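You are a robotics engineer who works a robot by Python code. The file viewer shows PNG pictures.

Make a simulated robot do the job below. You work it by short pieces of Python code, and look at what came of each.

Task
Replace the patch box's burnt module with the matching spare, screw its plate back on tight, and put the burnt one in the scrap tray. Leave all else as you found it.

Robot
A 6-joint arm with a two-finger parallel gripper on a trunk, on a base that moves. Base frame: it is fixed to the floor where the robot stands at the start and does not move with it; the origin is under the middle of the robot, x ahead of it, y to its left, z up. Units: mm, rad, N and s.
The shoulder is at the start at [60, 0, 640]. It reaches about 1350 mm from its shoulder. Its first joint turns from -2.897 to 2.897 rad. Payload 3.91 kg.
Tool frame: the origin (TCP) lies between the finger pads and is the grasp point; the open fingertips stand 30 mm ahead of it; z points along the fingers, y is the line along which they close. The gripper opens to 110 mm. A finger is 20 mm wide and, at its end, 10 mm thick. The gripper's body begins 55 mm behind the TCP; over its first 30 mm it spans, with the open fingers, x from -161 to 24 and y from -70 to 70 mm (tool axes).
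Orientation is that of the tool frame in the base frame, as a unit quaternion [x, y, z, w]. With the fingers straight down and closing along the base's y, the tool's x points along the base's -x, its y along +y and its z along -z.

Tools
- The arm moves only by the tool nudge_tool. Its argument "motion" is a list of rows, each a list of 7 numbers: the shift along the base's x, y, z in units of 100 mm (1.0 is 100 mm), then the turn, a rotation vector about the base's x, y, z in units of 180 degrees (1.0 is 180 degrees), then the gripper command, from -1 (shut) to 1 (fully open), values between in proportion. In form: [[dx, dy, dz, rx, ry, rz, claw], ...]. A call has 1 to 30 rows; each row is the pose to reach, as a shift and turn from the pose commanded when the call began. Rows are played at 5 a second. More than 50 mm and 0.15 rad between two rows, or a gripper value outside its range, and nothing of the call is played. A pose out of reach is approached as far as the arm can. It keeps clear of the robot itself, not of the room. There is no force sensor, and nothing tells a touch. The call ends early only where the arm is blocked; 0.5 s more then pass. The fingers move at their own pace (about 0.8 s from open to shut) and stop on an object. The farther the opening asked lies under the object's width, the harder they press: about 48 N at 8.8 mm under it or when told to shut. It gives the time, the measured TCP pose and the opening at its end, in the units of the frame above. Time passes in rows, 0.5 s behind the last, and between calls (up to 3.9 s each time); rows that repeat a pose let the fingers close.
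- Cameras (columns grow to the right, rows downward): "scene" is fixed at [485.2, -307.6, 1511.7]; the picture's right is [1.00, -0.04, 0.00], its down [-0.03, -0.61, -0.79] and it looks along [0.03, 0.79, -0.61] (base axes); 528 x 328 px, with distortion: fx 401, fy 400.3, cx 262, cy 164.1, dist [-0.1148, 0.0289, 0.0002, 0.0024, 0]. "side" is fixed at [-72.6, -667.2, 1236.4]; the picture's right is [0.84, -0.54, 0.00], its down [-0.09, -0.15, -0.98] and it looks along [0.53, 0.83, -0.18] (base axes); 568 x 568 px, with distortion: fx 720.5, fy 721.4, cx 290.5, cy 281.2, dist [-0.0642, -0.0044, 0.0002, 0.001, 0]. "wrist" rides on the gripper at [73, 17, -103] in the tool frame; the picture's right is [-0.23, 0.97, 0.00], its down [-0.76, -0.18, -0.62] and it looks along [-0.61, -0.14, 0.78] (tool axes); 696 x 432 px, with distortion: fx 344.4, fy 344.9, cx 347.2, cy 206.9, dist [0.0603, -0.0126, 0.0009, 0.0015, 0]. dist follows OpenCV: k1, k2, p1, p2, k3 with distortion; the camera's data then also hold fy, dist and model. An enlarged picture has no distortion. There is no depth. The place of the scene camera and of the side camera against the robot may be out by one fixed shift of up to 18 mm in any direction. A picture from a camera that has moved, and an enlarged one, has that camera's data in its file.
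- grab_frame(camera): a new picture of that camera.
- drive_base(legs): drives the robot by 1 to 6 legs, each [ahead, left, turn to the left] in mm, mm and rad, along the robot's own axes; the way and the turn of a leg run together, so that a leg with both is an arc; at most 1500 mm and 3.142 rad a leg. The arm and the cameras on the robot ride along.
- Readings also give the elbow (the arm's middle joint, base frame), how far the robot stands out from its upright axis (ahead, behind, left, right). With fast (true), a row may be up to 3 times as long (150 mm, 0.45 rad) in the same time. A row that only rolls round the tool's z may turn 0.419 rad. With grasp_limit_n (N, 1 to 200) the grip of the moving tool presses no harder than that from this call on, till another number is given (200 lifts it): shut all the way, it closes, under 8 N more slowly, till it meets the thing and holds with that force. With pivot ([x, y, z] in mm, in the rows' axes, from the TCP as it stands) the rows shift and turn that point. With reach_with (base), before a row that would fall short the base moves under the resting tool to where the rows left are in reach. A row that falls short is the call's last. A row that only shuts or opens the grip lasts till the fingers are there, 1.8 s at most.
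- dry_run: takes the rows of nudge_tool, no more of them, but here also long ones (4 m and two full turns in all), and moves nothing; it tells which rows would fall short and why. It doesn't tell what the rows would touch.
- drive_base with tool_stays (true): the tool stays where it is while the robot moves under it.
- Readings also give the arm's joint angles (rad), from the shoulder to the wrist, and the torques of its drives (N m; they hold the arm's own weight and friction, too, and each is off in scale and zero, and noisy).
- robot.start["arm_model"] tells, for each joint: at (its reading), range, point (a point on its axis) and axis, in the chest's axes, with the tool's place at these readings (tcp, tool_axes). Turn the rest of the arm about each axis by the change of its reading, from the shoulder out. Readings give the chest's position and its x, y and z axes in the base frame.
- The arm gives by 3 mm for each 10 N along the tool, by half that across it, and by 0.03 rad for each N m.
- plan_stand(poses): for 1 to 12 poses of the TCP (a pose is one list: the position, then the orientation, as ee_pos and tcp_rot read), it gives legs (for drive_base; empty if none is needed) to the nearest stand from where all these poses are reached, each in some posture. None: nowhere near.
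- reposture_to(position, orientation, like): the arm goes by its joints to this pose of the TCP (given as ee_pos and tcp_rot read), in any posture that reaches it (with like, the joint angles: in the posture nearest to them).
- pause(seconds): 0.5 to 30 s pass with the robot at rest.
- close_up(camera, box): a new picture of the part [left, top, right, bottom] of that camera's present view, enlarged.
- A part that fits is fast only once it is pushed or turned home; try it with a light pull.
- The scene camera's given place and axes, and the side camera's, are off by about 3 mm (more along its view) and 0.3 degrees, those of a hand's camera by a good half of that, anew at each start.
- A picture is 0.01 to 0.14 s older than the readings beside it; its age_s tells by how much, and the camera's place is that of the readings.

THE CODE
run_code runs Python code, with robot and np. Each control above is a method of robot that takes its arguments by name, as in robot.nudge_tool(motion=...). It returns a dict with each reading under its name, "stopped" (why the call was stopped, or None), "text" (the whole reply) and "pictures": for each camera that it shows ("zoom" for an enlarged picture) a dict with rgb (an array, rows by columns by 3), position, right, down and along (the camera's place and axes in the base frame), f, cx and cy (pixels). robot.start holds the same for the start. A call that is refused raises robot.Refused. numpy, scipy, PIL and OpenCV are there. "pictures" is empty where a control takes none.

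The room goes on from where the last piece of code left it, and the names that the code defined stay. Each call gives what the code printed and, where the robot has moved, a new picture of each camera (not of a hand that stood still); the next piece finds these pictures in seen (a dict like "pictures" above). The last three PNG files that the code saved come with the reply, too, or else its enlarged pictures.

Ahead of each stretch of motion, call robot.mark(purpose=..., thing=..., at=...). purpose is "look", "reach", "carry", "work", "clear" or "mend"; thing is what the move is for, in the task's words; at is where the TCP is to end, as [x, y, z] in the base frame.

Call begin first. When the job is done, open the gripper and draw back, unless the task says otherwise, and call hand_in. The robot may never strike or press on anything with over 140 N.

Request:
begin()

```text
The code runs in /workdir/runs/start0.
time_s: 0.0
ee_pos: [124.7, 529.1, 1105.4]
tcp_rot: [0.0, 1.0, -0.001, 0.0]
gripper_width: 110.1
joint angles: [-1.45, -0.099, 0.0, 1.611, 0.0, 1.628, 1.45]
joint torques: [0.52, -17.81, 1.43, -20.85, -0.23, 0.03, 0.22]
elbow: [55.7, -13.2, 1232.0]
robot x, y, heading: [-2.7, -1.8, 0.002]
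stands out: [305.0, 305.0, 599.0, 305.0]
chest position: [60.0, 1.1, 639.6]
chest axes: [[1.0, 0.0, -0.0011], [0.0, 1.0, -0.0016], [0.0011, 0.0016, 1.0]]
at 0 s; pictures: scene, wrist, side
```

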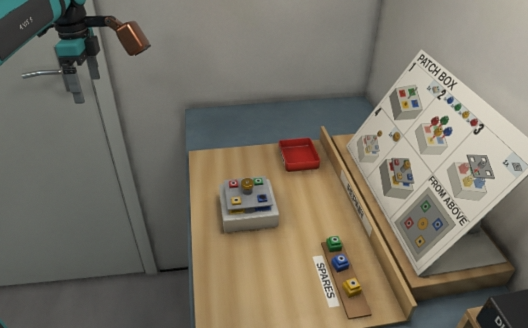

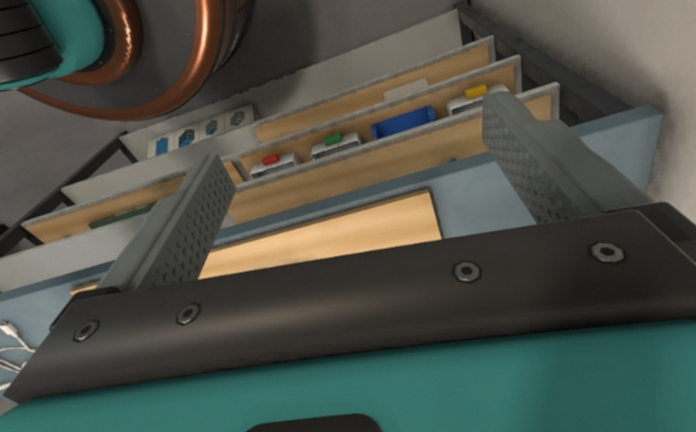

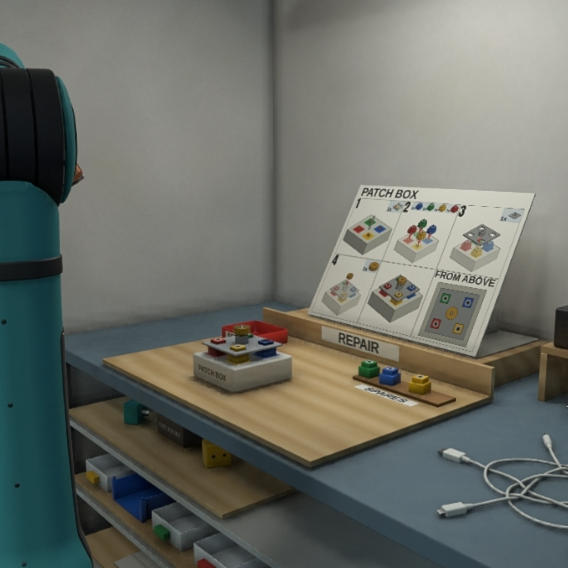

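```python
from PIL import Image
import json
print(robot.start.keys())
print(robot.start['arm_model'])
for k,v in robot.start['pictures'].items():
    print(k,{a:b for a,b in v.items() if a!='rgb'})
def cu(cam, box, name):
    r=robot.close_up(camera=cam, box=box)
    p=r['pictures']['zoom']
    Image.fromarray(p['rgb']).save(name)
    print(name,p['rgb'].shape,{a:b for a,b in p.items() if a!='rgb'})
    return p
zs1=cu('scene',[205,160,295,240],'a.png')
zd1=cu('side',[180,305,310,405],'b.png')
zm=cu('side',[300,175,545,365],'c.png')
```

```text
dict_keys(['stopped', 'text', 'time_s', 'ee_pos', 'tcp_rot', 'gripper_width', 'joint angles', 'joint torques', 'elbow', 'robot x, y, heading', 'stands out', 'chest position', 'chest axes', 'pictures', 'arm_model'])
{'at': [-1.44985, -0.09948, 0.0, 1.61146, -0.00017, 1.62874, 1.45002], 'range': [[-2.86234, 2.86234], [-1.46608, 2.05949], [0.0, 0.0], [0.03491, 2.56563], [-2.86234, 2.86234], [-2.00713, 2.00713], [-3.00197, 3.00197]], 'point': [[-0.6, -0.8, -149.4], [-0.7, -1.0, 0.6], [-3.1, -18.8, 177.5], [-3.0, -14.7, 595.0], [17.7, 156.0, 651.8], [62.6, 524.7, 674.3], [62.7, 524.9, 604.3]], 'axis': [[0.0011, 0.0016, -1.0], [-0.9927, 0.1207, -0.0009], [0.0, 0.0, 0.0], [-0.9927, 0.1207, -0.0009], [0.1205, 0.9909, 0.0606], [-0.9927, 0.1207, -0.001], [0.0014, 0.0025, -1.0]], 'slides': [False, False, False, False, False, False, False], 'tcp': [62.8, 525.2, 469.3], 'tool_axes': [[-1.0, 0.0002, -0.0014], [0.0002, 1.0, 0.0025], [0.0014, 0.0025, -1.0]]}
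scene {'position': array([ 485.2, -307.6, 1511.7]), 'right': array([ 0.9991, -0.0425,  0.    ]), 'down': array([-0.026 , -0.6124, -0.7901]), 'along': array([ 0.0336,  0.7894, -0.613 ]), 'f': 401.0, 'cx': 262.0, 'cy': 164.1, 'fy': 400.3, 'dist': array([-0.1148,  0.0289,  0.0002,  0.0024,  0.    ]), 'model': 'radial', 'age_s': 0.049}
wrist {'position': array([  52.2,  545.4, 1209.9]), 'right': array([ 0.2286,  0.9735, -0.0011]), 'down': array([ 0.7627, -0.1785,  0.6216]), 'along': array([ 0.6049, -0.143 , -0.7833]), 'f': 344.4, 'cx': 347.2, 'cy': 206.9, 'fy': 344.9, 'dist': array([ 0.0603, -0.0126,  0.0009,  0.0015,  0.    ]), 'model': 'radial', 'age_s': 0.053}
side {'position': array([ -72.6, -667.2, 1236.4]), 'right': array([ 0.8417, -0.54  ,  0.    ]), 'down': array([-0.0947, -0.1476, -0.9845]), 'along': array([ 0.5316,  0.8286, -0.1754]), 'f': 720.5, 'cx': 290.5, 'cy': 281.2, 'fy': 721.4, 'dist': array([-0.0642, -0.0044,  0.0002,  0.001 ,  0.    ]), 'model': 'radial', 'age_s': 0.042}
a.png (328, 528, 3) {'position': array([ 485.2, -307.6, 1511.7]), 'right': array([ 0.9991, -0.0425,  0.    ]), 'down': array([-0.026 , -0.6124, -0.7901]), 'along': array([ 0.0336,  0.7894, -0.613 ]), 'f': 1632.8, 'cx': 313.5, 'cy': 16.6, 'age_s': 0.049}
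b.png (568, 568, 3) {'position': array([ -72.6, -667.2, 1236.4]), 'right': array([ 0.8417, -0.54  ,  0.    ]), 'down': array([-0.0947, -0.1476, -0.9845]), 'along': array([ 0.5316,  0.8286, -0.1754]), 'f': 3138.0, 'cx': 483.0, 'cy': -38.2, 'age_s': 0.042}
c.png (568, 568, 3) {'position': array([ -72.6, -667.2, 1236.4]), 'right': array([ 0.8417, -0.54  ,  0.    ]), 'down': array([-0.0947, -0.1476, -0.9845]), 'along': array([ 0.5316,  0.8286, -0.1754]), 'f': 1655.3, 'cx': -21.9, 'cy': 309.9, 'age_s': 0.042}
at 0 s; pictures: a.png, b.png, c.png
```

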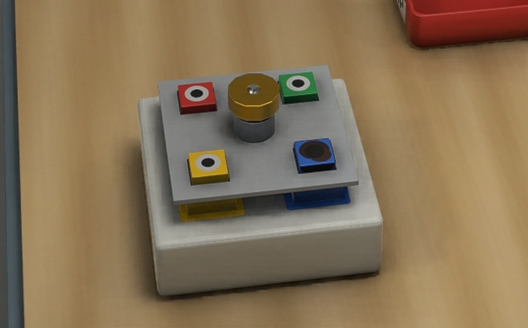

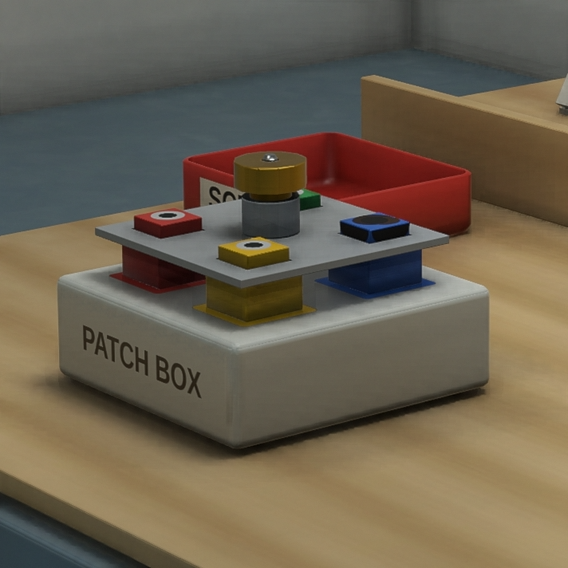

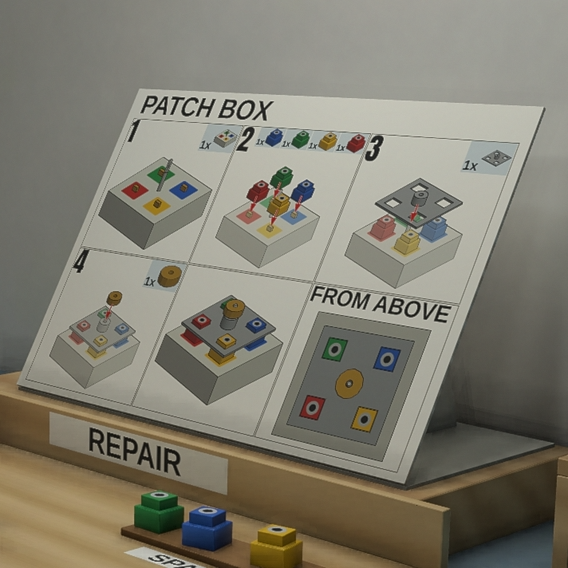

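```python
z1=cu('side',[335,195,450,275],'a.png')
z2=cu('side',[315,250,430,330],'b.png')
z3=cu('side',[435,200,525,290],'c.png')
```

```text
a.png (568, 568, 3) {'position': array([ -72.6, -667.2, 1236.4]), 'right': array([ 0.8417, -0.54  ,  0.    ]), 'down': array([-0.0947, -0.1476, -0.9845]), 'along': array([ 0.5316,  0.8286, -0.1754]), 'f': 3541.7, 'cx': -218.8, 'cy': 511.6, 'age_s': 0.042}
b.png (568, 568, 3) {'position': array([ -72.6, -667.2, 1236.4]), 'right': array([ 0.8417, -0.54  ,  0.    ]), 'down': array([-0.0947, -0.1476, -0.9845]), 'along': array([ 0.5316,  0.8286, -0.1754]), 'f': 3549.4, 'cx': -120.9, 'cy': 240.4, 'age_s': 0.042}
c.png (568, 568, 3) {'position': array([ -72.6, -667.2, 1236.4]), 'right': array([ 0.8417, -0.54  ,  0.    ]), 'down': array([-0.0947, -0.1476, -0.9845]), 'along': array([ 0.5316,  0.8286, -0.1754]), 'f': 4479.1, 'cx': -900.1, 'cy': 510.5, 'age_s': 0.042}
at 0 s; pictures: a.png, b.png, c.png
```

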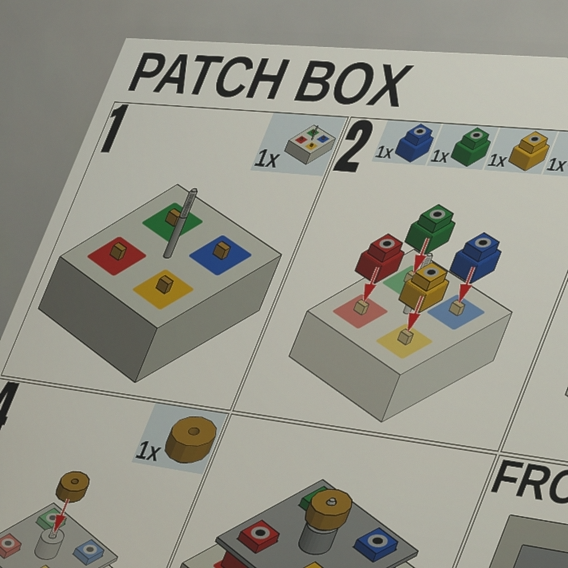

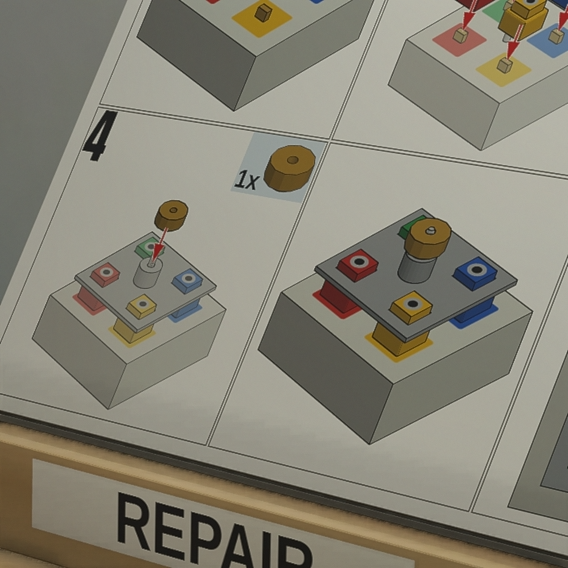

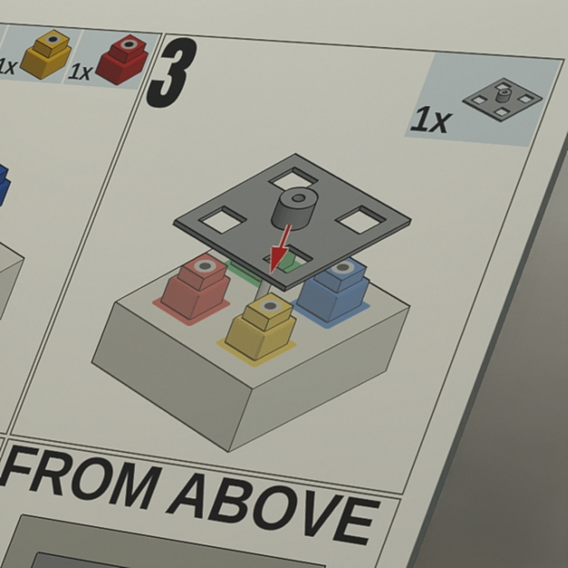

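```python
zs2=cu('scene',[300,228,390,308],'a.png')
zd2=cu('side',[350,335,445,430],'b.png')
zs3=cu('scene',[255,125,345,185],'c.png')
```

```text
a.png (328, 528, 3) {'position': array([ 485.2, -307.6, 1511.7]), 'right': array([ 0.9991, -0.0425,  0.    ]), 'down': array([-0.026 , -0.6124, -0.7901]), 'along': array([ 0.0336,  0.7894, -0.613 ]), 'f': 1576.4, 'cx': -68.3, 'cy': -252.7, 'age_s': 0.049}
b.png (568, 568, 3) {'position': array([ -72.6, -667.2, 1236.4]), 'right': array([ 0.8417, -0.54  ,  0.    ]), 'down': array([-0.0947, -0.1476, -0.9845]), 'along': array([ 0.5316,  0.8286, -0.1754]), 'f': 4274.8, 'cx': -353.3, 'cy': -318.7, 'age_s': 0.042}
c.png (328, 528, 3) {'position': array([ 485.2, -307.6, 1511.7]), 'right': array([ 0.9991, -0.0425,  0.    ]), 'down': array([-0.026 , -0.6124, -0.7901]), 'along': array([ 0.0336,  0.7894, -0.613 ]), 'f': 2180.2, 'cx': 56.3, 'cy': 213.9, 'age_s': 0.049}
at 0 s; pictures: a.png, b.png, c.png
```

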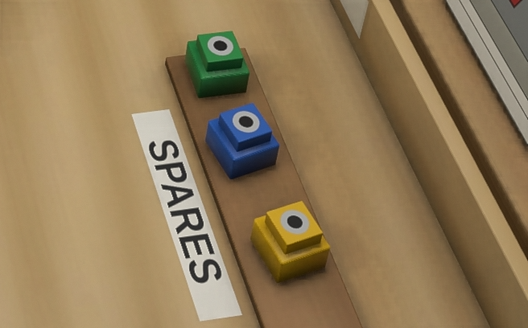

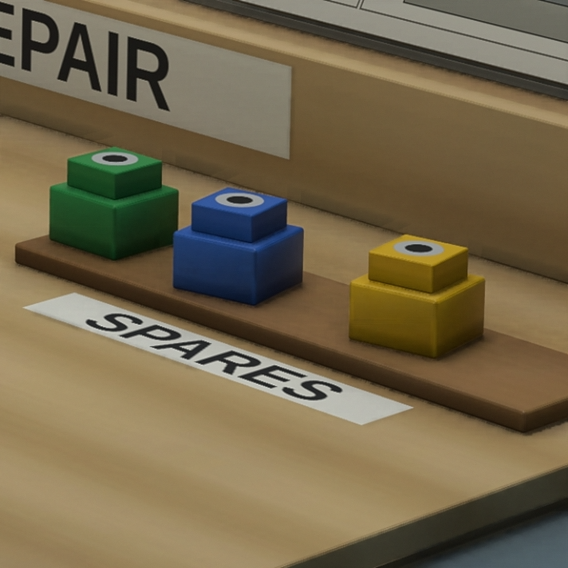

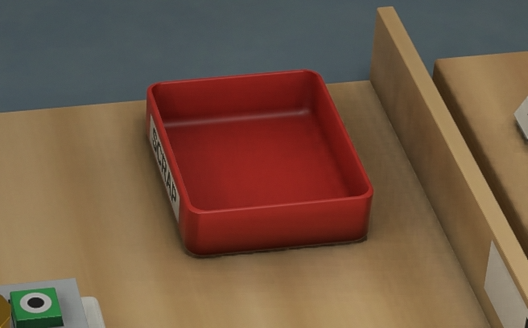

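```python
def ray(p,u,v):
    x=(u-p['cx'])/p['f']; y=(v-p['cy'])/p.get('fy',p['f'])
    if 'dist' in p:
        import cv2
        K=np.array([[p['f'],0,p['cx']],[0,p.get('fy',p['f']),p['cy']],[0,0,1]])
        x,y=cv2.undistortPoints(np.array([[[u,v]]],float),K,np.array(p['dist']))[0,0]
    d=x*np.array(p['right'])+y*np.array(p['down'])+np.array(p['along'])
    return np.array(p['position'],float), d/np.linalg.norm(d)
def tri(*obs):
    A=np.zeros((3,3));b=np.zeros(3);rs=[]
    for p,u,v in obs:
        o,d=ray(p,u,v);M=np.eye(3)-np.outer(d,d);A+=M;b+=M@o;rs.append((o,M))
    X=np.linalg.solve(A,b)
    return X,[round(float(np.linalg.norm(M@(X-o))),2) for o,M in rs]
def onz(p,u,v,z):
    o,d=ray(p,u,v);return o+d*(z-o[2])/d[2]
def proj(p,X):
    X=np.asarray(X,float)-p['position']
    x=X@p['right']/(X@p['along']);y=X@p['down']/(X@p['along'])
    if 'dist' in p:
        k1,k2,p1,p2,k3=p['dist'];r2=x*x+y*y;s=1+k1*r2+k2*r2*r2
        x,y=x*s+2*p1*x*y+p2*(r2+2*x*x),y*s+p1*(r2+2*y*y)+2*p2*x*y
    return np.array([p['f']*x+p['cx'],p.get('fy',p['f'])*y+p['cy']])
def big(p,name,s=2,box=None):
    im=Image.fromarray(p['rgb'])
    if box: im=im.crop(box)
    im.resize((im.width*s,im.height*s),Image.BICUBIC).save(name)
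np.set_printoptions(precision=2,suppress=True)
zs1=cu('scene',[208,170,288,225],'a.png'); big(zs1,'a.png')
zd1=cu('side',[195,305,290,400],'b.png'); big(zd1,'b.png')
```

```text
a.png (328, 528, 3) {'position': array([ 485.2, -307.6, 1511.7]), 'right': array([ 1.  , -0.04,  0.  ]), 'down': array([-0.03, -0.61, -0.79]), 'along': array([ 0.03,  0.79, -0.61]), 'f': 2375.8, 'cx': 347.7, 'cy': -35.3, 'age_s': 0.049}
b.png (568, 568, 3) {'position': array([ -72.6, -667.2, 1236.4]), 'right': array([ 0.84, -0.54,  0.  ]), 'down': array([-0.09, -0.15, -0.98]), 'along': array([ 0.53,  0.83, -0.18]), 'f': 4293.7, 'cx': 570.9, 'cy': -141.5, 'age_s': 0.042}
at 0 s; pictures: a.png, b.png
```

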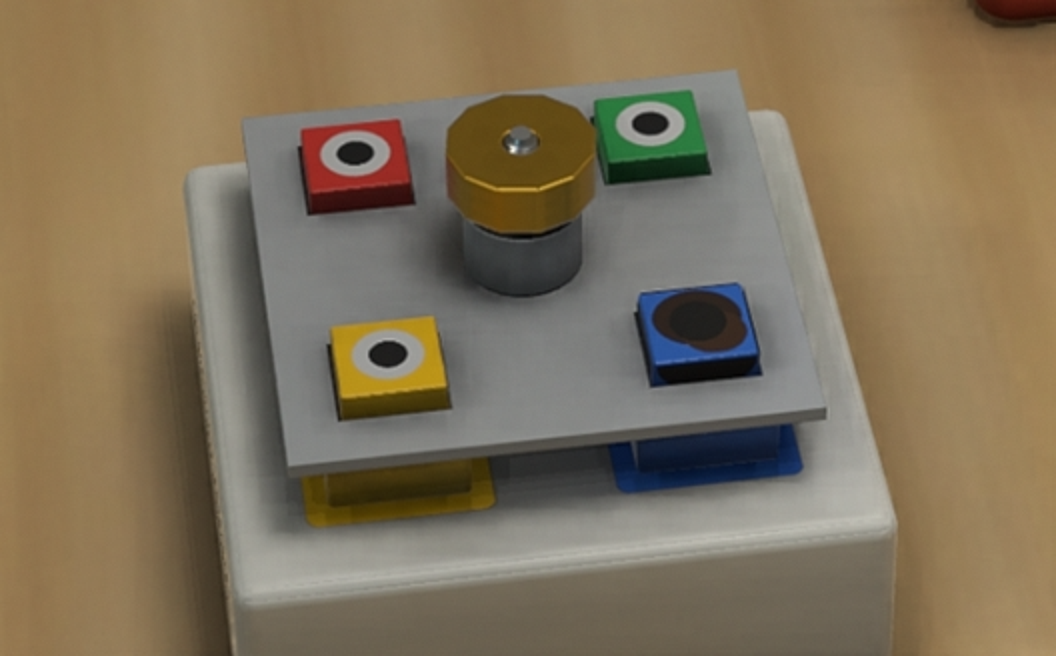

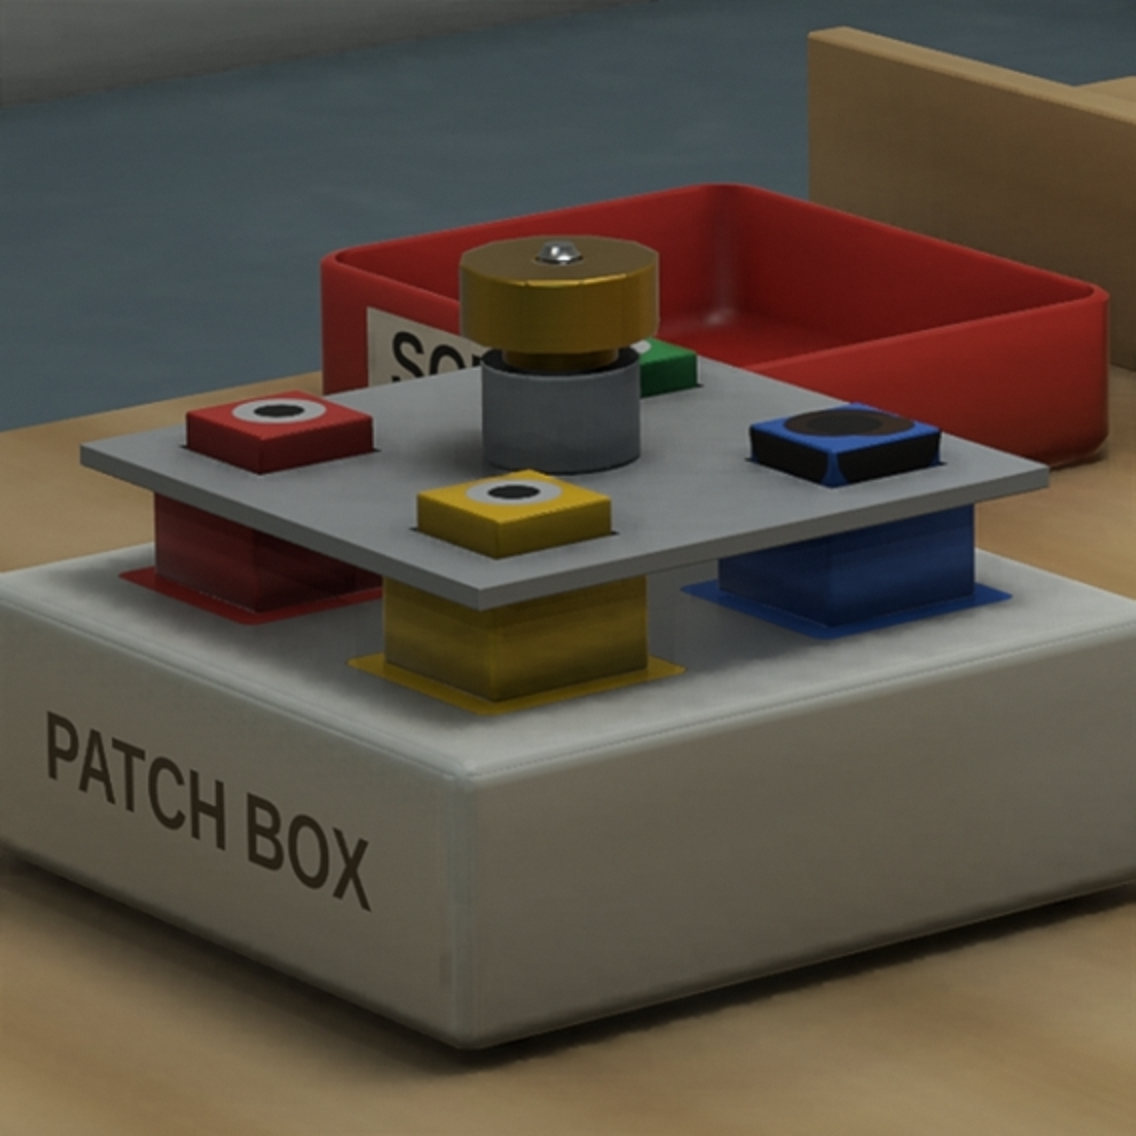

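```python
def h(u,v,s=2): return ((u+0.5)/s-0.5,(v+0.5)/s-0.5)
pts={'stud':((519,136),(559,246)),'nuttop':((521,143),(559,259)),'red':((355,152),(279,410)),'yel':((388,354),(513,491)),'blue':((698,321),(846,422)),
'pl_ry_far':((243,119),(81,446)),'pl_yel':((288,466),(481,591)),'pl_blue':((826,408),(1048,467)),'pl_yel_b':((289,478),(481,610)),
'box_yel':((240,603),(463,778)),'ypad':((306,526),(484,716))}
P={}
for k,(a,b) in pts.items():
    P[k],e=tri((zs1,*h(*a)),(zd1,*h(*b)));print(k,P[k],e)
zt=P['pl_yel'][2]
print('green',onz(zs1,*h(650,123),P['red'][2]),'pl_g',onz(zs1,*h(737,70),zt))
for k,(a,b) in {'sg':((220,45),(115,158)),'sb':((246,121),(240,199)),'sy':((294,221),(418,247)),'board':((166,58),(16,243))}.items():
    P[k],e=tri((zs2,*a),(zd2,*b));print(k,P[k],e)
S=robot.start['pictures']
for k,(a,b) in {'mat1':((190,151),(103,359)),'rail':((407,308),(493,368))}.items():
    P[k],e=tri((S['scene'],*a),(S['side'],*b));print(k,P[k],e)
```

```text
stud [481.52 346.19 957.51] [0.58, 0.58]
nuttop [481.8  346.67 955.5 ] [0.52, 0.52]
red [450.7  371.49 933.11] [0.74, 0.74]
yel [457.32 315.76 933.26] [0.67, 0.67]
blue [512.79 321.86 933.48] [0.64, 0.64]
pl_ry_far [428.83 389.18 927.12] [0.7, 0.7]
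pl_yel [440.04 293.48 927.63] [1.01, 1.01]
pl_blue [534.73 304.4  927.81] [0.59, 0.59]
pl_yel_b [440.01 293.28 925.03] [0.89, 0.89]
box_yel [430.7  281.26 906.81] [0.78, 0.78]
ypad [442.15 296.98 909.4 ] [0.95, 0.95]
green [505.73 378.45 933.11] pl_g [523.27 400.1  927.63]
sg [655.84 228.18 897.72] [0.67, 0.67]
sb [659.39 179.34 897.87] [0.69, 0.69]
sy [669.87 121.38 898.15] [0.78, 0.78]
board [632.41 241.86 873.43] [0.51, 0.51]
mat1 [324.69 593.31 864.02] [0.55, 0.55]
rail [745.79  48.05 918.35] [3.53, 3.53]
at 0 s; pictures: none, as the robot has not moved
```

```python
zg=cu('scene',[10,0,170,110],'a.png'); big(zg,'a.png')
print(proj(zg,robot.start['ee_pos'])*2)
# sizes from side camera
def at_depth(p,u,v,X):
    o,d=ray(p,u,v); n=np.array([d[0],d[1],0]); n/=np.linalg.norm(n)
    return o+d*((np.asarray(X)-o)@n)/(d@n)
C=P['nuttop']
for k,uv in {'nutL':(460,262),'nutR':(658,258),'nutLb':(462,330),'colL':(483,362),'colR':(640,358),'colLb':(484,455),'neckL':(504,358),'neckR':(619,356),'studL':(541,257),'studR':(576,257)}.items():
    print(k,at_depth(zd1,*h(*uv),C))
for k,uv in {'boxbot':(470,1048),'boxtop':(463,772)}.items():
    print(k,at_depth(zd1,*h(*uv),P['box_yel']))
for k,uv in {'yL':(385,662),'yN':(496,701),'yR':(648,668)}.items():
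    print(k,onz(zd1,*h(*uv),909.3))
for k,uv in {'y1':(331,325),'y2':(435,317),'y3':(446,385),'y4':(339,395)}.items():
    print(k,onz(zs1,*h(*uv),933.2))
for k,uv in {'b1':(219,112),'b2':(255,102),'b3':(273,132),'b4':(236,143)}.items():
    print(k,onz(zs2,*uv,897.9))
for k,uv in {'t1':(148,85),'t2':(318,69),'t3':(374,195),'t4':(190,214)}.items():
    print(k,onz(zs3,*uv,893))
print(tri((zs3,*(371,190)),(zd1,*h(1106,294))), tri((zs3,*(313,71)),(zd1,*h(722,184))))
```

```text
a.png (328, 528, 3) {'position': array([ 485.2, -307.6, 1511.7]), 'right': array([ 1.  , -0.04,  0.  ]), 'down': array([-0.03, -0.61, -0.79]), 'along': array([ 0.03,  0.79, -0.61]), 'f': 1086.2, 'cx': 755.9, 'cy': 476.6, 'age_s': 0.049}
[553.86 512.63]
nutL [470.14 352.87 955.01]
nutR [494.04 339.78 955.12]
nutLb [470.27 352.8  945.37]
colL [472.78 351.5  940.76]
colR [491.76 341.09 940.95]
colLb [472.74 351.52 927.51]
neckL [475.34 350.15 941.26]
neckR [489.25 342.52 941.27]
studL [479.99 347.65 955.49]
studR [484.21 345.34 955.41]
boxbot [431.6  280.78 869.8 ]
boxtop [431.26 280.96 907.13]
yL [442.76 324.41 909.3 ]
yN [446.63 300.34 909.3 ]
yR [471.09 302.87 909.3 ]
y1 [446.6  324.64 933.2 ]
y2 [465.24 325.96 933.2 ]
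y3 [467.19 308.12 933.2 ]
y4 [448.34 306.36 933.2 ]
b1 [646.92 186.02 897.9 ]
b2 [665.78 191.41 897.9 ]
b3 [670.73 172.85 897.9 ]
b4 [651.59 167.11 897.9 ]
t1 [569.5  592.47 893.  ]
t2 [656.58 603.08 893.  ]
t3 [668.33 497.24 893.  ]
t4 [580.94 486.43 893.  ]
(array([667.62, 498.91, 893.95]), [0.79, 0.79]) (array([653.54, 600.17, 893.89]), [0.06, 0.06])
at 0 s; pictures: a.png
```

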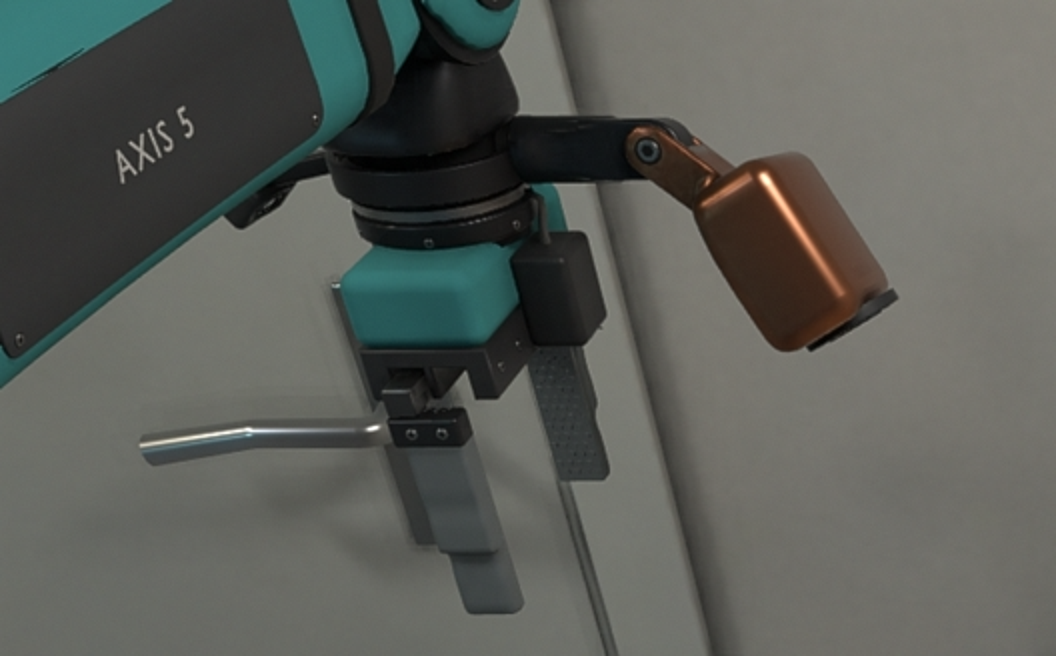

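```python
from scipy.spatial.transform import Rotation as Rot
e=np.array(robot.start['ee_pos'])
for dy in (-65,55):
    for dx in (-10,10):
        print(dy,dx,proj(zg,e+[dx,dy,-30])*2+0.5)
for uv in [(447,146),(454,171),(484,187),(526,192),(567,182),(593,159),(596,134),(577,110),(545,96),(507,95)]:
    X=onz(zs1,*h(*uv),955.3); d=X-P['nuttop']; print(round(np.degrees(np.arctan2(d[1],d[0])),1), round(np.hypot(d[0],d[1]),1))
R0=Rot.from_quat([0,1,0,0])
def Rz(psi): return Rot.from_rotvec([0,0,psi])*R0
class St: pass
st=St(); st.p=e.copy(); st.psi=0.0; st.w=110.0; st.last=robot.start
def claw(w): return float(np.clip(w/55.0-1,-1,1))
def wrap(a): return (a+np.pi)%(2*np.pi)-np.pi
def rows_of(wps):
    out=[]
    for p,psi,w in wps:
        d=(np.asarray(p,float)-st.p)/100
        out.append([float(d[0]),float(d[1]),float(d[2]),0.0,0.0,float(wrap(psi-st.psi)/np.pi),claw(w)])
    return out
def show(r):
    R=Rot.from_quat(r['tcp_rot']); rv=(R*Rz(st.psi).inv()).as_rotvec()
    print('t',r['time_s'],'stopped',r['stopped'],'\n cmd',st.p,'psi',round(np.degrees(st.psi),1),'meas',r['ee_pos'],'d',np.array(r['ee_pos'])-st.p,'rot err deg',np.degrees(rv),'w',r['gripper_width'],'\n q',r['joint angles'],'\n tau',r['joint torques'])
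def play(wps,**kw):
    assert len(wps)<=30,len(wps)
    r=robot.nudge_tool(motion=rows_of(wps),**kw)
    st.p=np.array(wps[-1][0],float); st.psi=wps[-1][1]; st.w=wps[-1][2]; st.last=r
    show(r)
    if r['stopped']: print(r['text'])
    return r
def path(keys,step=40,rstep=0.14,start=None,ease=True):
    # keys: list of (p,psi,w); polyline resampled evenly, with slower ends
    k=[start or (st.p,st.psi,st.w)]+list(keys)
    Pp=np.array([np.asarray(a[0],float) for a in k]);Ps=np.array([a[1] for a in k]);W=np.array([a[2] for a in k],float)
    c=np.maximum(np.linalg.norm(np.diff(Pp,axis=0),axis=1)/step,np.abs(np.diff(Ps))/rstep)+1e-6
    s=np.r_[0,np.cumsum(c)]
    n=int(np.ceil(s[-1]+(1 if ease else 0)))
    wts=np.ones(n)
    if ease and n>=3: wts[0]=0.55;wts[-1]=0.45
    t=np.cumsum(wts)/wts.sum()*s[-1]
    return [(np.array([np.interp(x,s,Pp[:,i]) for i in range(3)]),float(np.interp(x,s,Ps)),float(np.interp(x,s,W))) for x in t]
wp=path([([481,346,1030],np.radians(-120),50)])
print(len(wp)); print(robot.dry_run(motion=rows_of(wp))['text'])
```

```text
-65 -10 [499.32 656.48]
-65 10 [550.3 655.4]
55 -10 [587.84 519.35]
55 10 [633.72 518.48]
177.5 13.7
-152.9 14.0
-122.9 13.1
-88.3 12.7
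-52.9 12.8
-18.2 13.2
11.9 13.6
44.2 13.9
73.1 14.6
100.5 14.8
16
every row is in reach
at 0 s; pictures: scene, wrist, side
```

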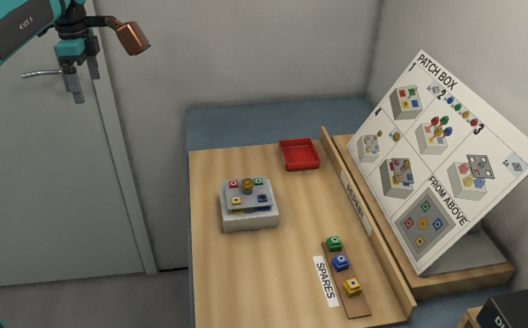

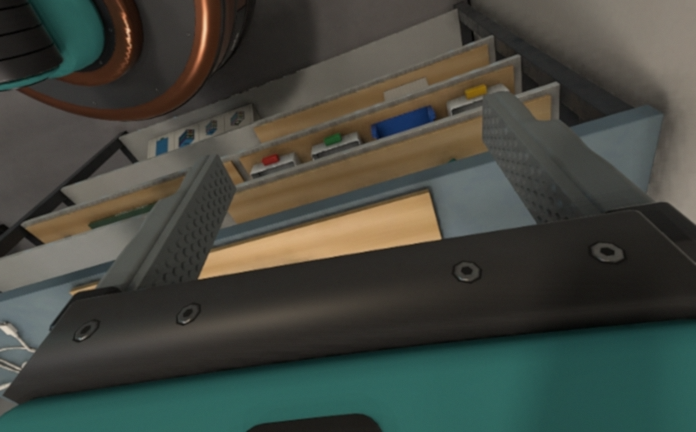

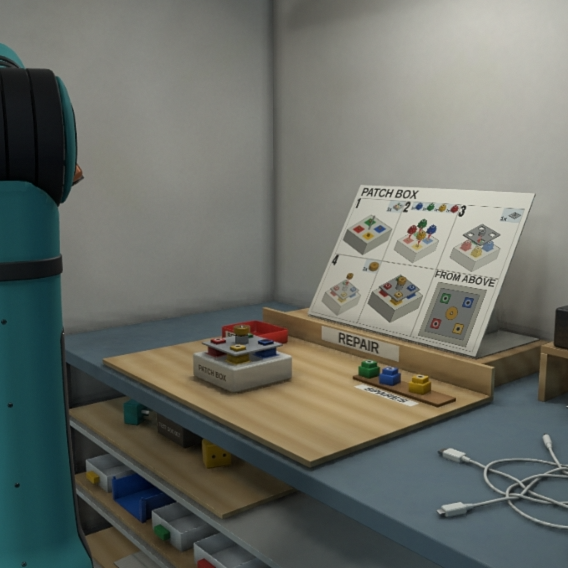

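```python
V=np.array([onz(zs1,*h(*uv),955.3)[:2] for uv in [(447,146),(454,171),(484,187),(526,192),(567,182),(593,159),(596,134),(577,110),(545,96),(507,95)]])
A=np.c_[2*V,np.ones(len(V))]; s=np.linalg.lstsq(A,(V**2).sum(1),rcond=None)[0]
print(s[:2],np.sqrt(s[2]+s[0]**2+s[1]**2), np.degrees(np.arctan2(*(V-s[:2]).T[::-1]))%30)
tgt=[490,338,1020]
robot.mark(purpose='reach',thing="the plate's nut",at=tgt)
r=play(path([(tgt,np.radians(-128),50)]))
```

```text
[481.48 347.57] 13.72179812875139 [ 1.29  0.96  0.31  2.97  5.91  8.68  7.97 10.5  10.74  9.92]
t 5.2 stopped None 
 cmd [ 490.  338. 1020.] psi -128.0 meas [490.4, 336.9, 1021.8] d [ 0.4 -1.1  1.8] rot err deg [-0.05  0.1  -0.05] w 49.7 
 q [-0.665, -0.087, 0.0, 1.752, -0.002, 1.478, 2.901] 
 tau [0.29, -20.32, 1.8, -20.52, -0.16, 0.33, 0.2]
at 5 s; pictures: scene, wrist, side
```

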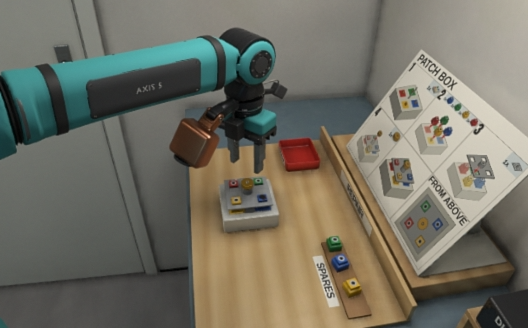

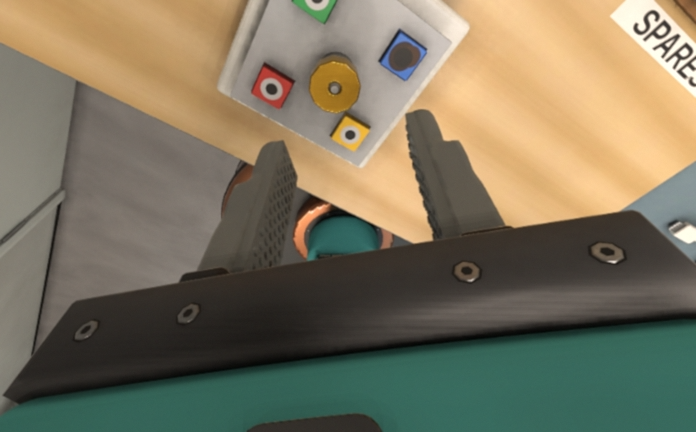

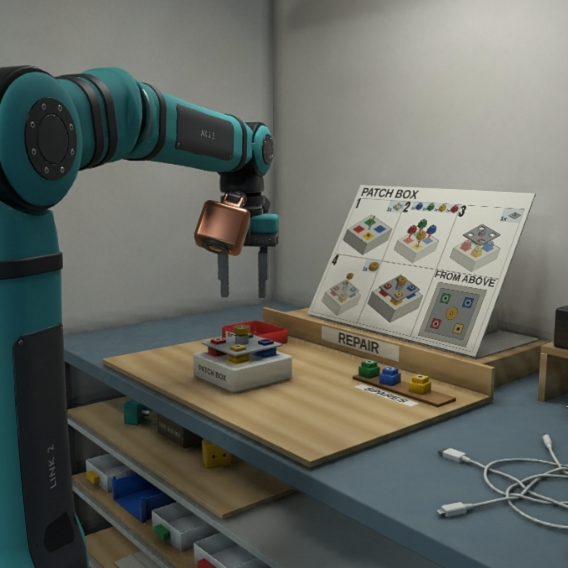

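```python
w1=seen['wrist']; print({a:b for a,b in w1.items() if a!='rgb'})
cs1=cu('scene',[205,145,293,200],'a.png'); big(cs1,'a.png')
cd1=cu('side',[195,255,290,350],'b.png'); big(cd1,'b.png')
cw1=cu('wrist',[200,0,490,180],'c.png'); big(cw1,'c.png')
meas1=st.last
```

```text
{'position': array([ 547.7,  383.7, 1126.2]), 'right': array([ 0.63, -0.78,  0.  ]), 'down': array([-0.61, -0.49,  0.63]), 'along': array([-0.49, -0.39, -0.78]), 'f': 344.4, 'cx': 347.2, 'cy': 206.9, 'fy': 344.9, 'dist': array([ 0.06, -0.01,  0.  ,  0.  ,  0.  ]), 'model': 'radial', 'age_s': 0.028}
a.png (328, 528, 3) {'position': array([ 485.2, -307.6, 1511.7]), 'right': array([ 1.  , -0.04,  0.  ]), 'down': array([-0.03, -0.61, -0.79]), 'along': array([ 0.03,  0.79, -0.61]), 'f': 2379.6, 'cx': 341.9, 'cy': 113.9, 'age_s': 0.025}
b.png (568, 568, 3) {'position': array([ -72.6, -667.2, 1236.4]), 'right': array([ 0.84, -0.54,  0.  ]), 'down': array([-0.09, -0.15, -0.98]), 'along': array([ 0.53,  0.83, -0.18]), 'f': 4297.5, 'cx': 570.9, 'cy': 156.7, 'age_s': 0.018}
c.png (434, 696, 3) {'position': array([ 547.7,  383.7, 1126.2]), 'right': array([ 0.63, -0.78,  0.  ]), 'down': array([-0.61, -0.49,  0.63]), 'along': array([-0.49, -0.39, -0.78]), 'f': 834.9, 'cx': 353.6, 'cy': 495.3, 'age_s': 0.028}
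at 5 s; pictures: a.png, b.png, c.png
```

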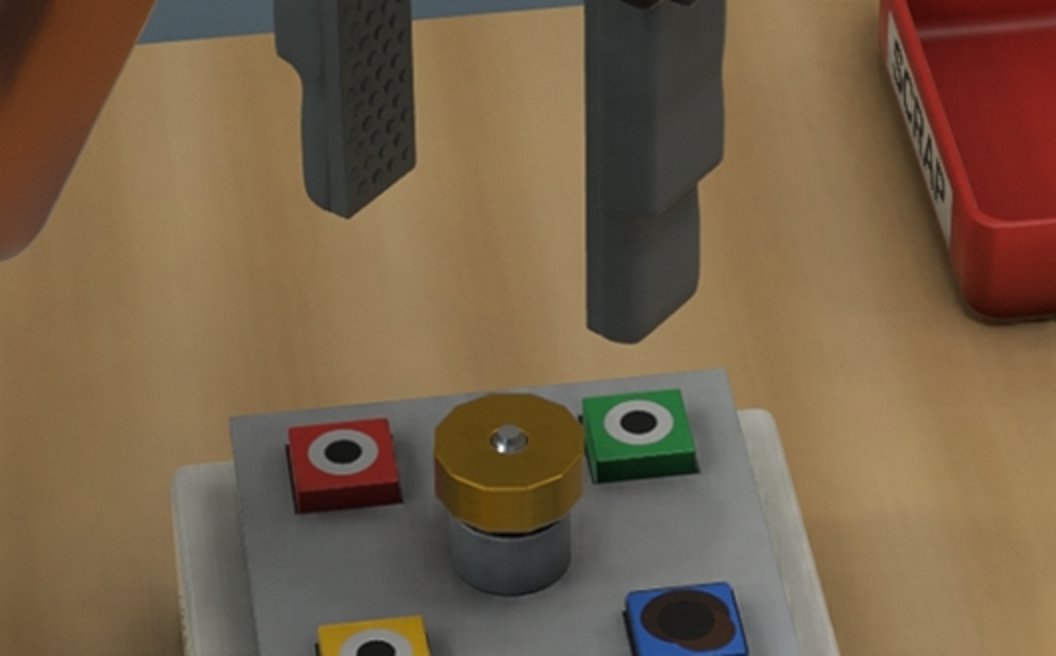

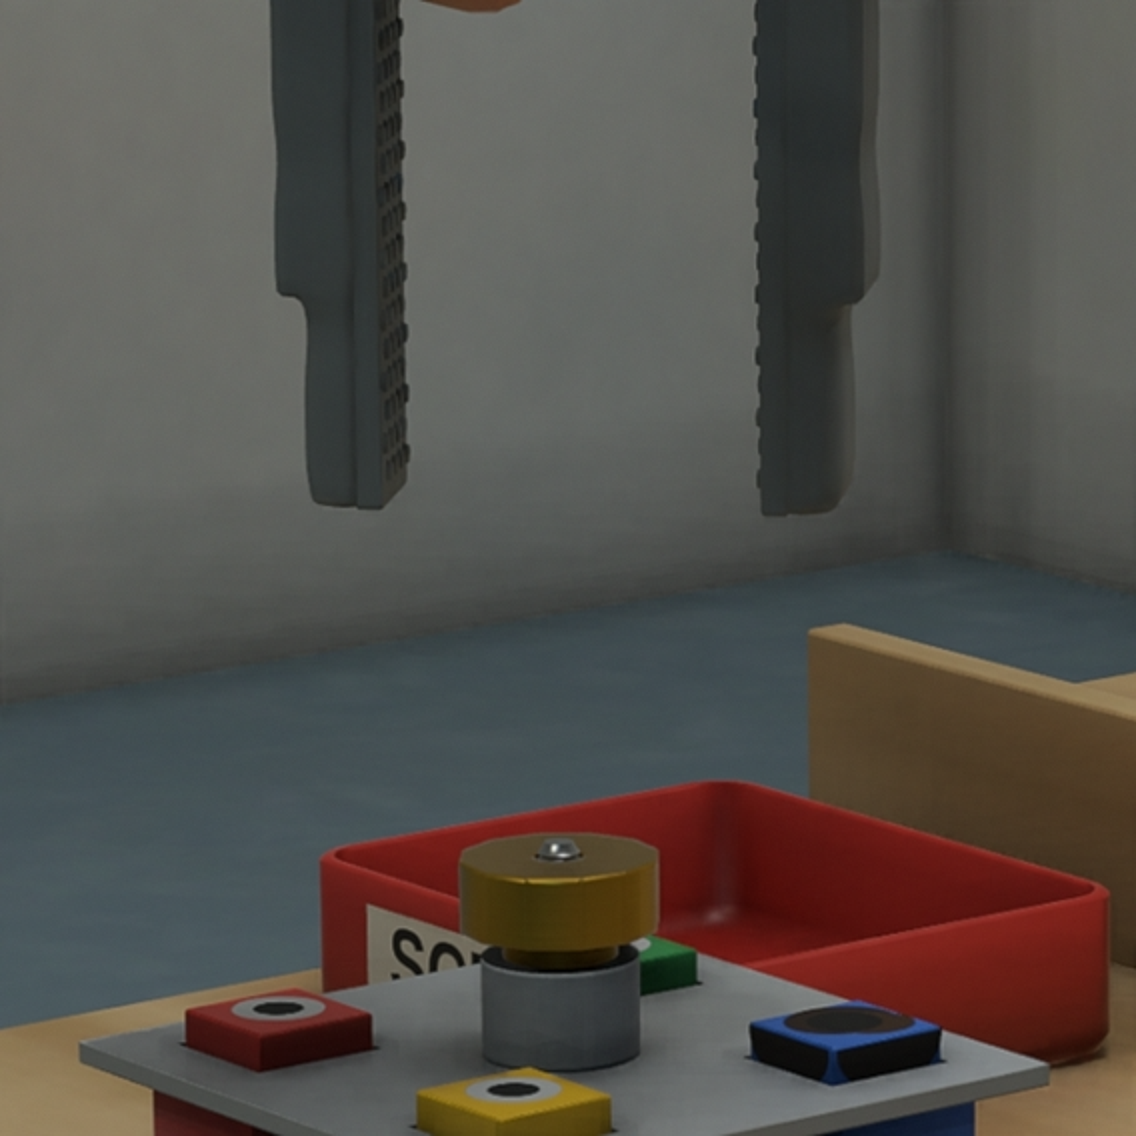

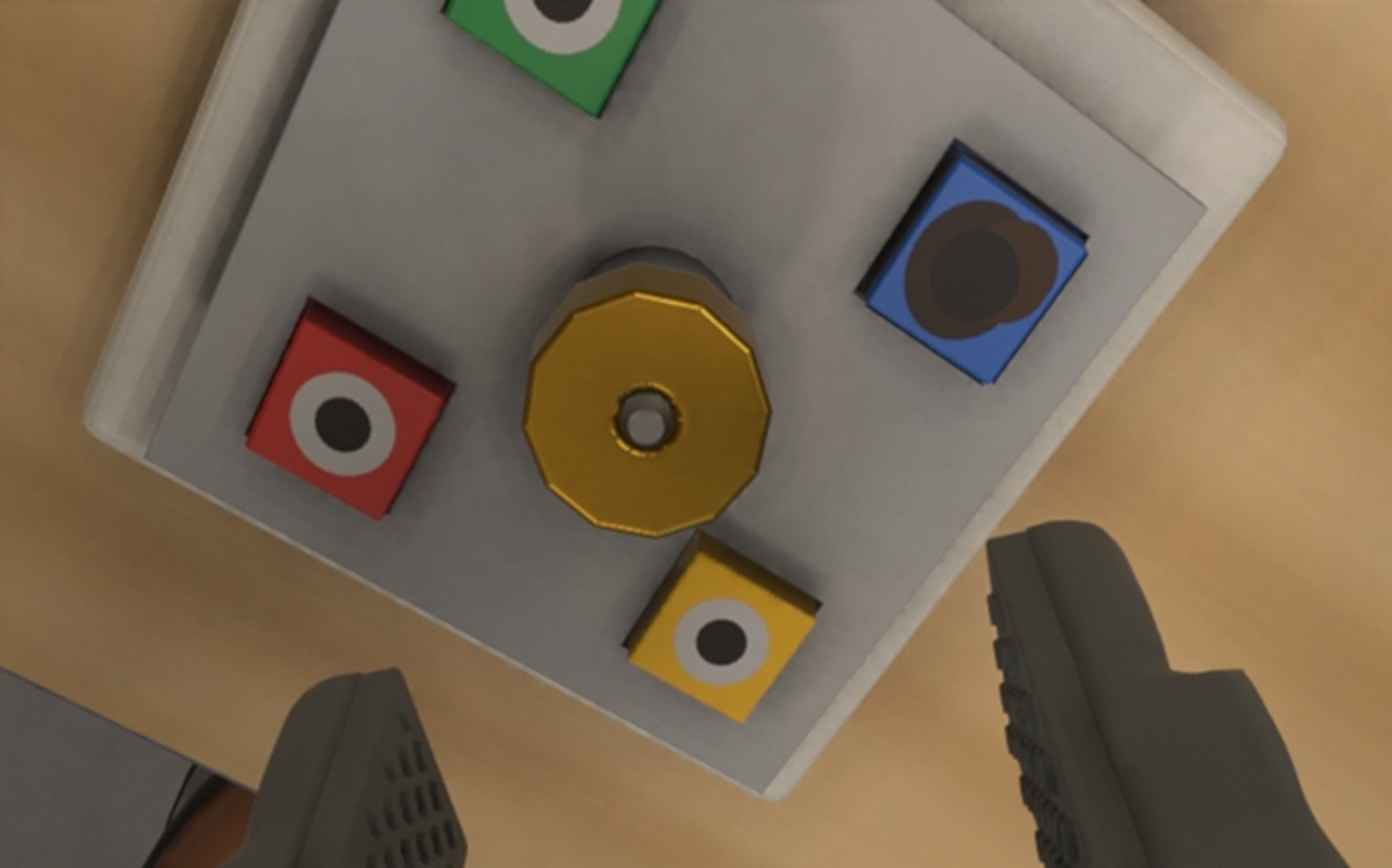

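```python
T=np.array(meas1['ee_pos']); Rm=Rot.from_quat(meas1['tcp_rot']).as_matrix()
print(Rm)
fc={}
for k,(a,b) in {'Ln':((348,218),(383,509)),'Lf':((415,165),(407,476)),'Rn':((587,327),(762,516))}.items():
    fc[k],e=tri((cs1,*h(*a)),(cd1,*h(*b)));print(k,fc[k],e, 'tool',Rm.T@(fc[k]-T))
mid=(fc['Lf']+fc['Rn'])/2
print('mid',mid,'true tip',T+Rm@[0,0,30],'shift',T+Rm@[0,0,30]-mid)
sh=T+Rm@[0,0,30]-mid
for k,uv in {'nuttop':(647,419),'stud':(645,425),'red':(342,424),'yel':(721,641),'blue':(975,273),'pl_ry_far':(146,457),'pl_blue':(1207,208),'pl_yel':(764,793)}.items():
    X=P[k]+sh; print(k,X,onz(cw1,*h(*uv),X[2])-X)
for uv,s in [((399,668),-1),((987,541),1)]:
    print(uv,[proj(cw1,T+Rm@[10,s*25,30])*2+.5])
```

```text
[[ 0.62  0.79 -0.  ]
 [ 0.79 -0.62 -0.  ]
 [-0.   -0.   -1.  ]]
Ln [ 455.19  346.37 1007.33] [0.72, 0.72] tool [-14.22 -33.55  14.52]
Lf [ 466.58  360.49 1008.11] [0.41, 0.41] tool [  3.92 -33.28  13.71]
Rn [ 495.78  314.55 1007.36] [0.75, 0.75] tool [-14.26  18.03  14.45]
mid [ 481.18  337.52 1007.73] true tip [490.35 336.87 991.8 ] shift [  9.16  -0.65 -15.93]
nuttop [490.97 346.02 939.57] [0.21 0.71 0.  ]
stud [490.68 345.55 941.58] [0.43 1.35 0.  ]
red [459.87 370.84 917.18] [-0.03  1.06  0.  ]
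yel [466.48 315.11 917.32] [-0.02  0.65  0.  ]
blue [521.95 321.21 917.55] [0.88 1.32 0.  ]
pl_ry_far [438.   388.53 911.19] [-0.55  0.83  0.  ]
pl_blue [543.9  303.75 911.87] [0.94 0.69 0.  ]
pl_yel [449.2  292.83 911.69] [-0.36  0.25  0.  ]
(399, 668) [array([413.09, 660.38])]
(987, 541) [array([972.59, 538.11])]
at 5 s; pictures: none, as the robot has not moved
```

```python
V=np.array([onz(cw1,*h(*uv),939.5)[:2] for uv in [(640,291),(704,307),(751,351),(771,412),(757,474),(716,521),(656,538),(594,524),(545,482),(525,423),(536,361),(578,311)]])
c=V.mean(0); ang=np.degrees(np.arctan2(*(V-c).T[::-1]))%30
print(c,np.linalg.norm(V-c,axis=1).mean(),ang)
psi0=np.radians(np.median(ang)+15-150); print(np.degrees(psi0))
OFF=np.array([8.9,0.7,12.3])   # fixed-camera point -> commanded TCP with the fingertips at that point
N=np.array([490.6,347.4]); zN=955.5
robot.mark(purpose='reach',thing="the plate's nut",at=[*N,zN])
wp=path([([*N,985],psi0,42),([*N,zN],psi0,40)],step=20)
wp+= [(np.array([*N,zN]),psi0,0)]
r=play(wp)
```

```text
[491.2  346.64] 13.89854217891079 [10.96 11.25 11.93 12.05 11.65 11.49 11.39 10.71  9.99 10.56 10.87 10.55]
-123.89622008912391
t 7.0 stopped None 
 cmd [490.6 347.4 955.5] psi -123.9 meas [491.1, 346.7, 958.1] d [ 0.5 -0.7  2.6] rot err deg [0.  0.  0.1] w 26.6 
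 q [-0.679, -0.07, 0.0, 1.852, 0.0, 1.358, 2.84] 
 tau [0.76, -19.43, 1.75, -19.98, 0.01, 0.31, 0.1]
at 7 s; pictures: scene, wrist, side
```

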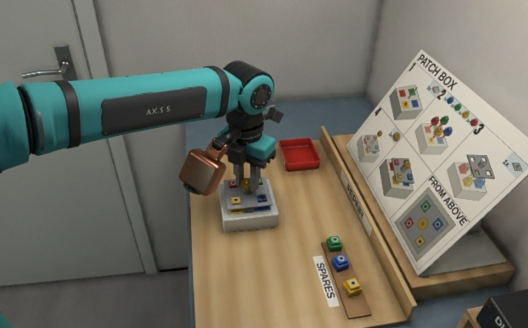

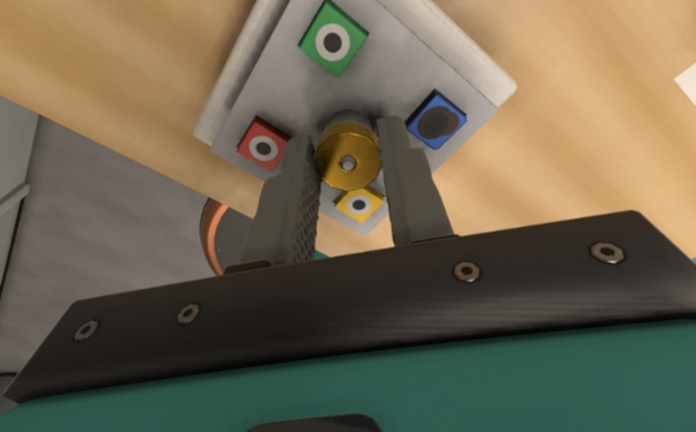

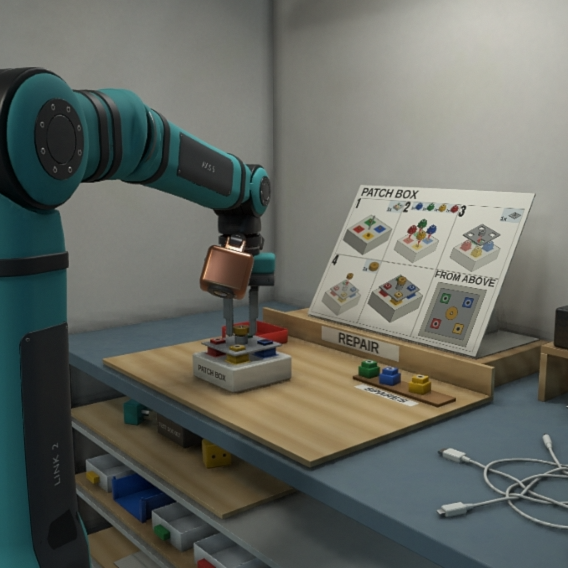

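```python
SB=[195,305,290,400]; CB=[208,170,288,225]; WB=[290,100,406,215]
g0d=cu('side',SB,'a.png'); g0w=cu('wrist',WB,'x.png'); g0m=st.last
robot.mark(purpose='work',thing="the plate's nut (unscrew)",at=[*N,zN])
r=play([(st.p.copy(),psi0+np.radians(a),0) for a in (5,12,20)])
g1d=cu('side',SB,'b.png'); g1w=cu('wrist',WB,'x.png')
Image.fromarray(np.hstack([g0d['rgb'],g1d['rgb']])).save('a.png')
Image.fromarray(np.hstack([g0w['rgb'],g1w['rgb']])).save('b.png')
import os; os.remove('x.png')
```

```text
a.png (568, 568, 3) {'position': array([ -72.6, -667.2, 1236.4]), 'right': array([ 0.84, -0.54,  0.  ]), 'down': array([-0.09, -0.15, -0.98]), 'along': array([ 0.53,  0.83, -0.18]), 'f': 4293.7, 'cx': 570.9, 'cy': -141.5, 'age_s': 0.042}
x.png (434, 696, 3) {'position': array([ 545.1,  396.1, 1062.5]), 'right': array([ 0.68, -0.73, -0.  ]), 'down': array([-0.57, -0.53,  0.62]), 'along': array([-0.46, -0.43, -0.78]), 'f': 1307.7, 'cx': 345.1, 'cy': 403.5, 'age_s': 0.052}
t 8.2 stopped None 
 cmd [490.6 347.4 955.5] psi -103.9 meas [491.0, 346.8, 958.2] d [ 0.4 -0.6  2.7] rot err deg [-0.07  0.09 -0.16] w 26.6 
 q [-0.679, -0.07, 0.0, 1.852, -0.002, 1.358, 2.498] 
 tau [-1.43, -21.04, 2.06, -19.06, 0.49, 0.92, 0.22]
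b.png (568, 568, 3) {'position': array([ -72.6, -667.2, 1236.4]), 'right': array([ 0.84, -0.54,  0.  ]), 'down': array([-0.09, -0.15, -0.98]), 'along': array([ 0.53,  0.83, -0.18]), 'f': 4293.7, 'cx': 570.9, 'cy': -141.5, 'age_s': 0.023}
x.png (434, 696, 3) {'position': array([ 524.4,  411.9, 1060.9]), 'right': array([ 0.89, -0.46, -0.  ]), 'down': array([-0.36, -0.7 ,  0.62]), 'along': array([-0.29, -0.55, -0.78]), 'f': 1307.7, 'cx': 345.1, 'cy': 403.5, 'age_s': 0.033}
at 8 s; pictures: scene, wrist, side, a.png, b.png
```

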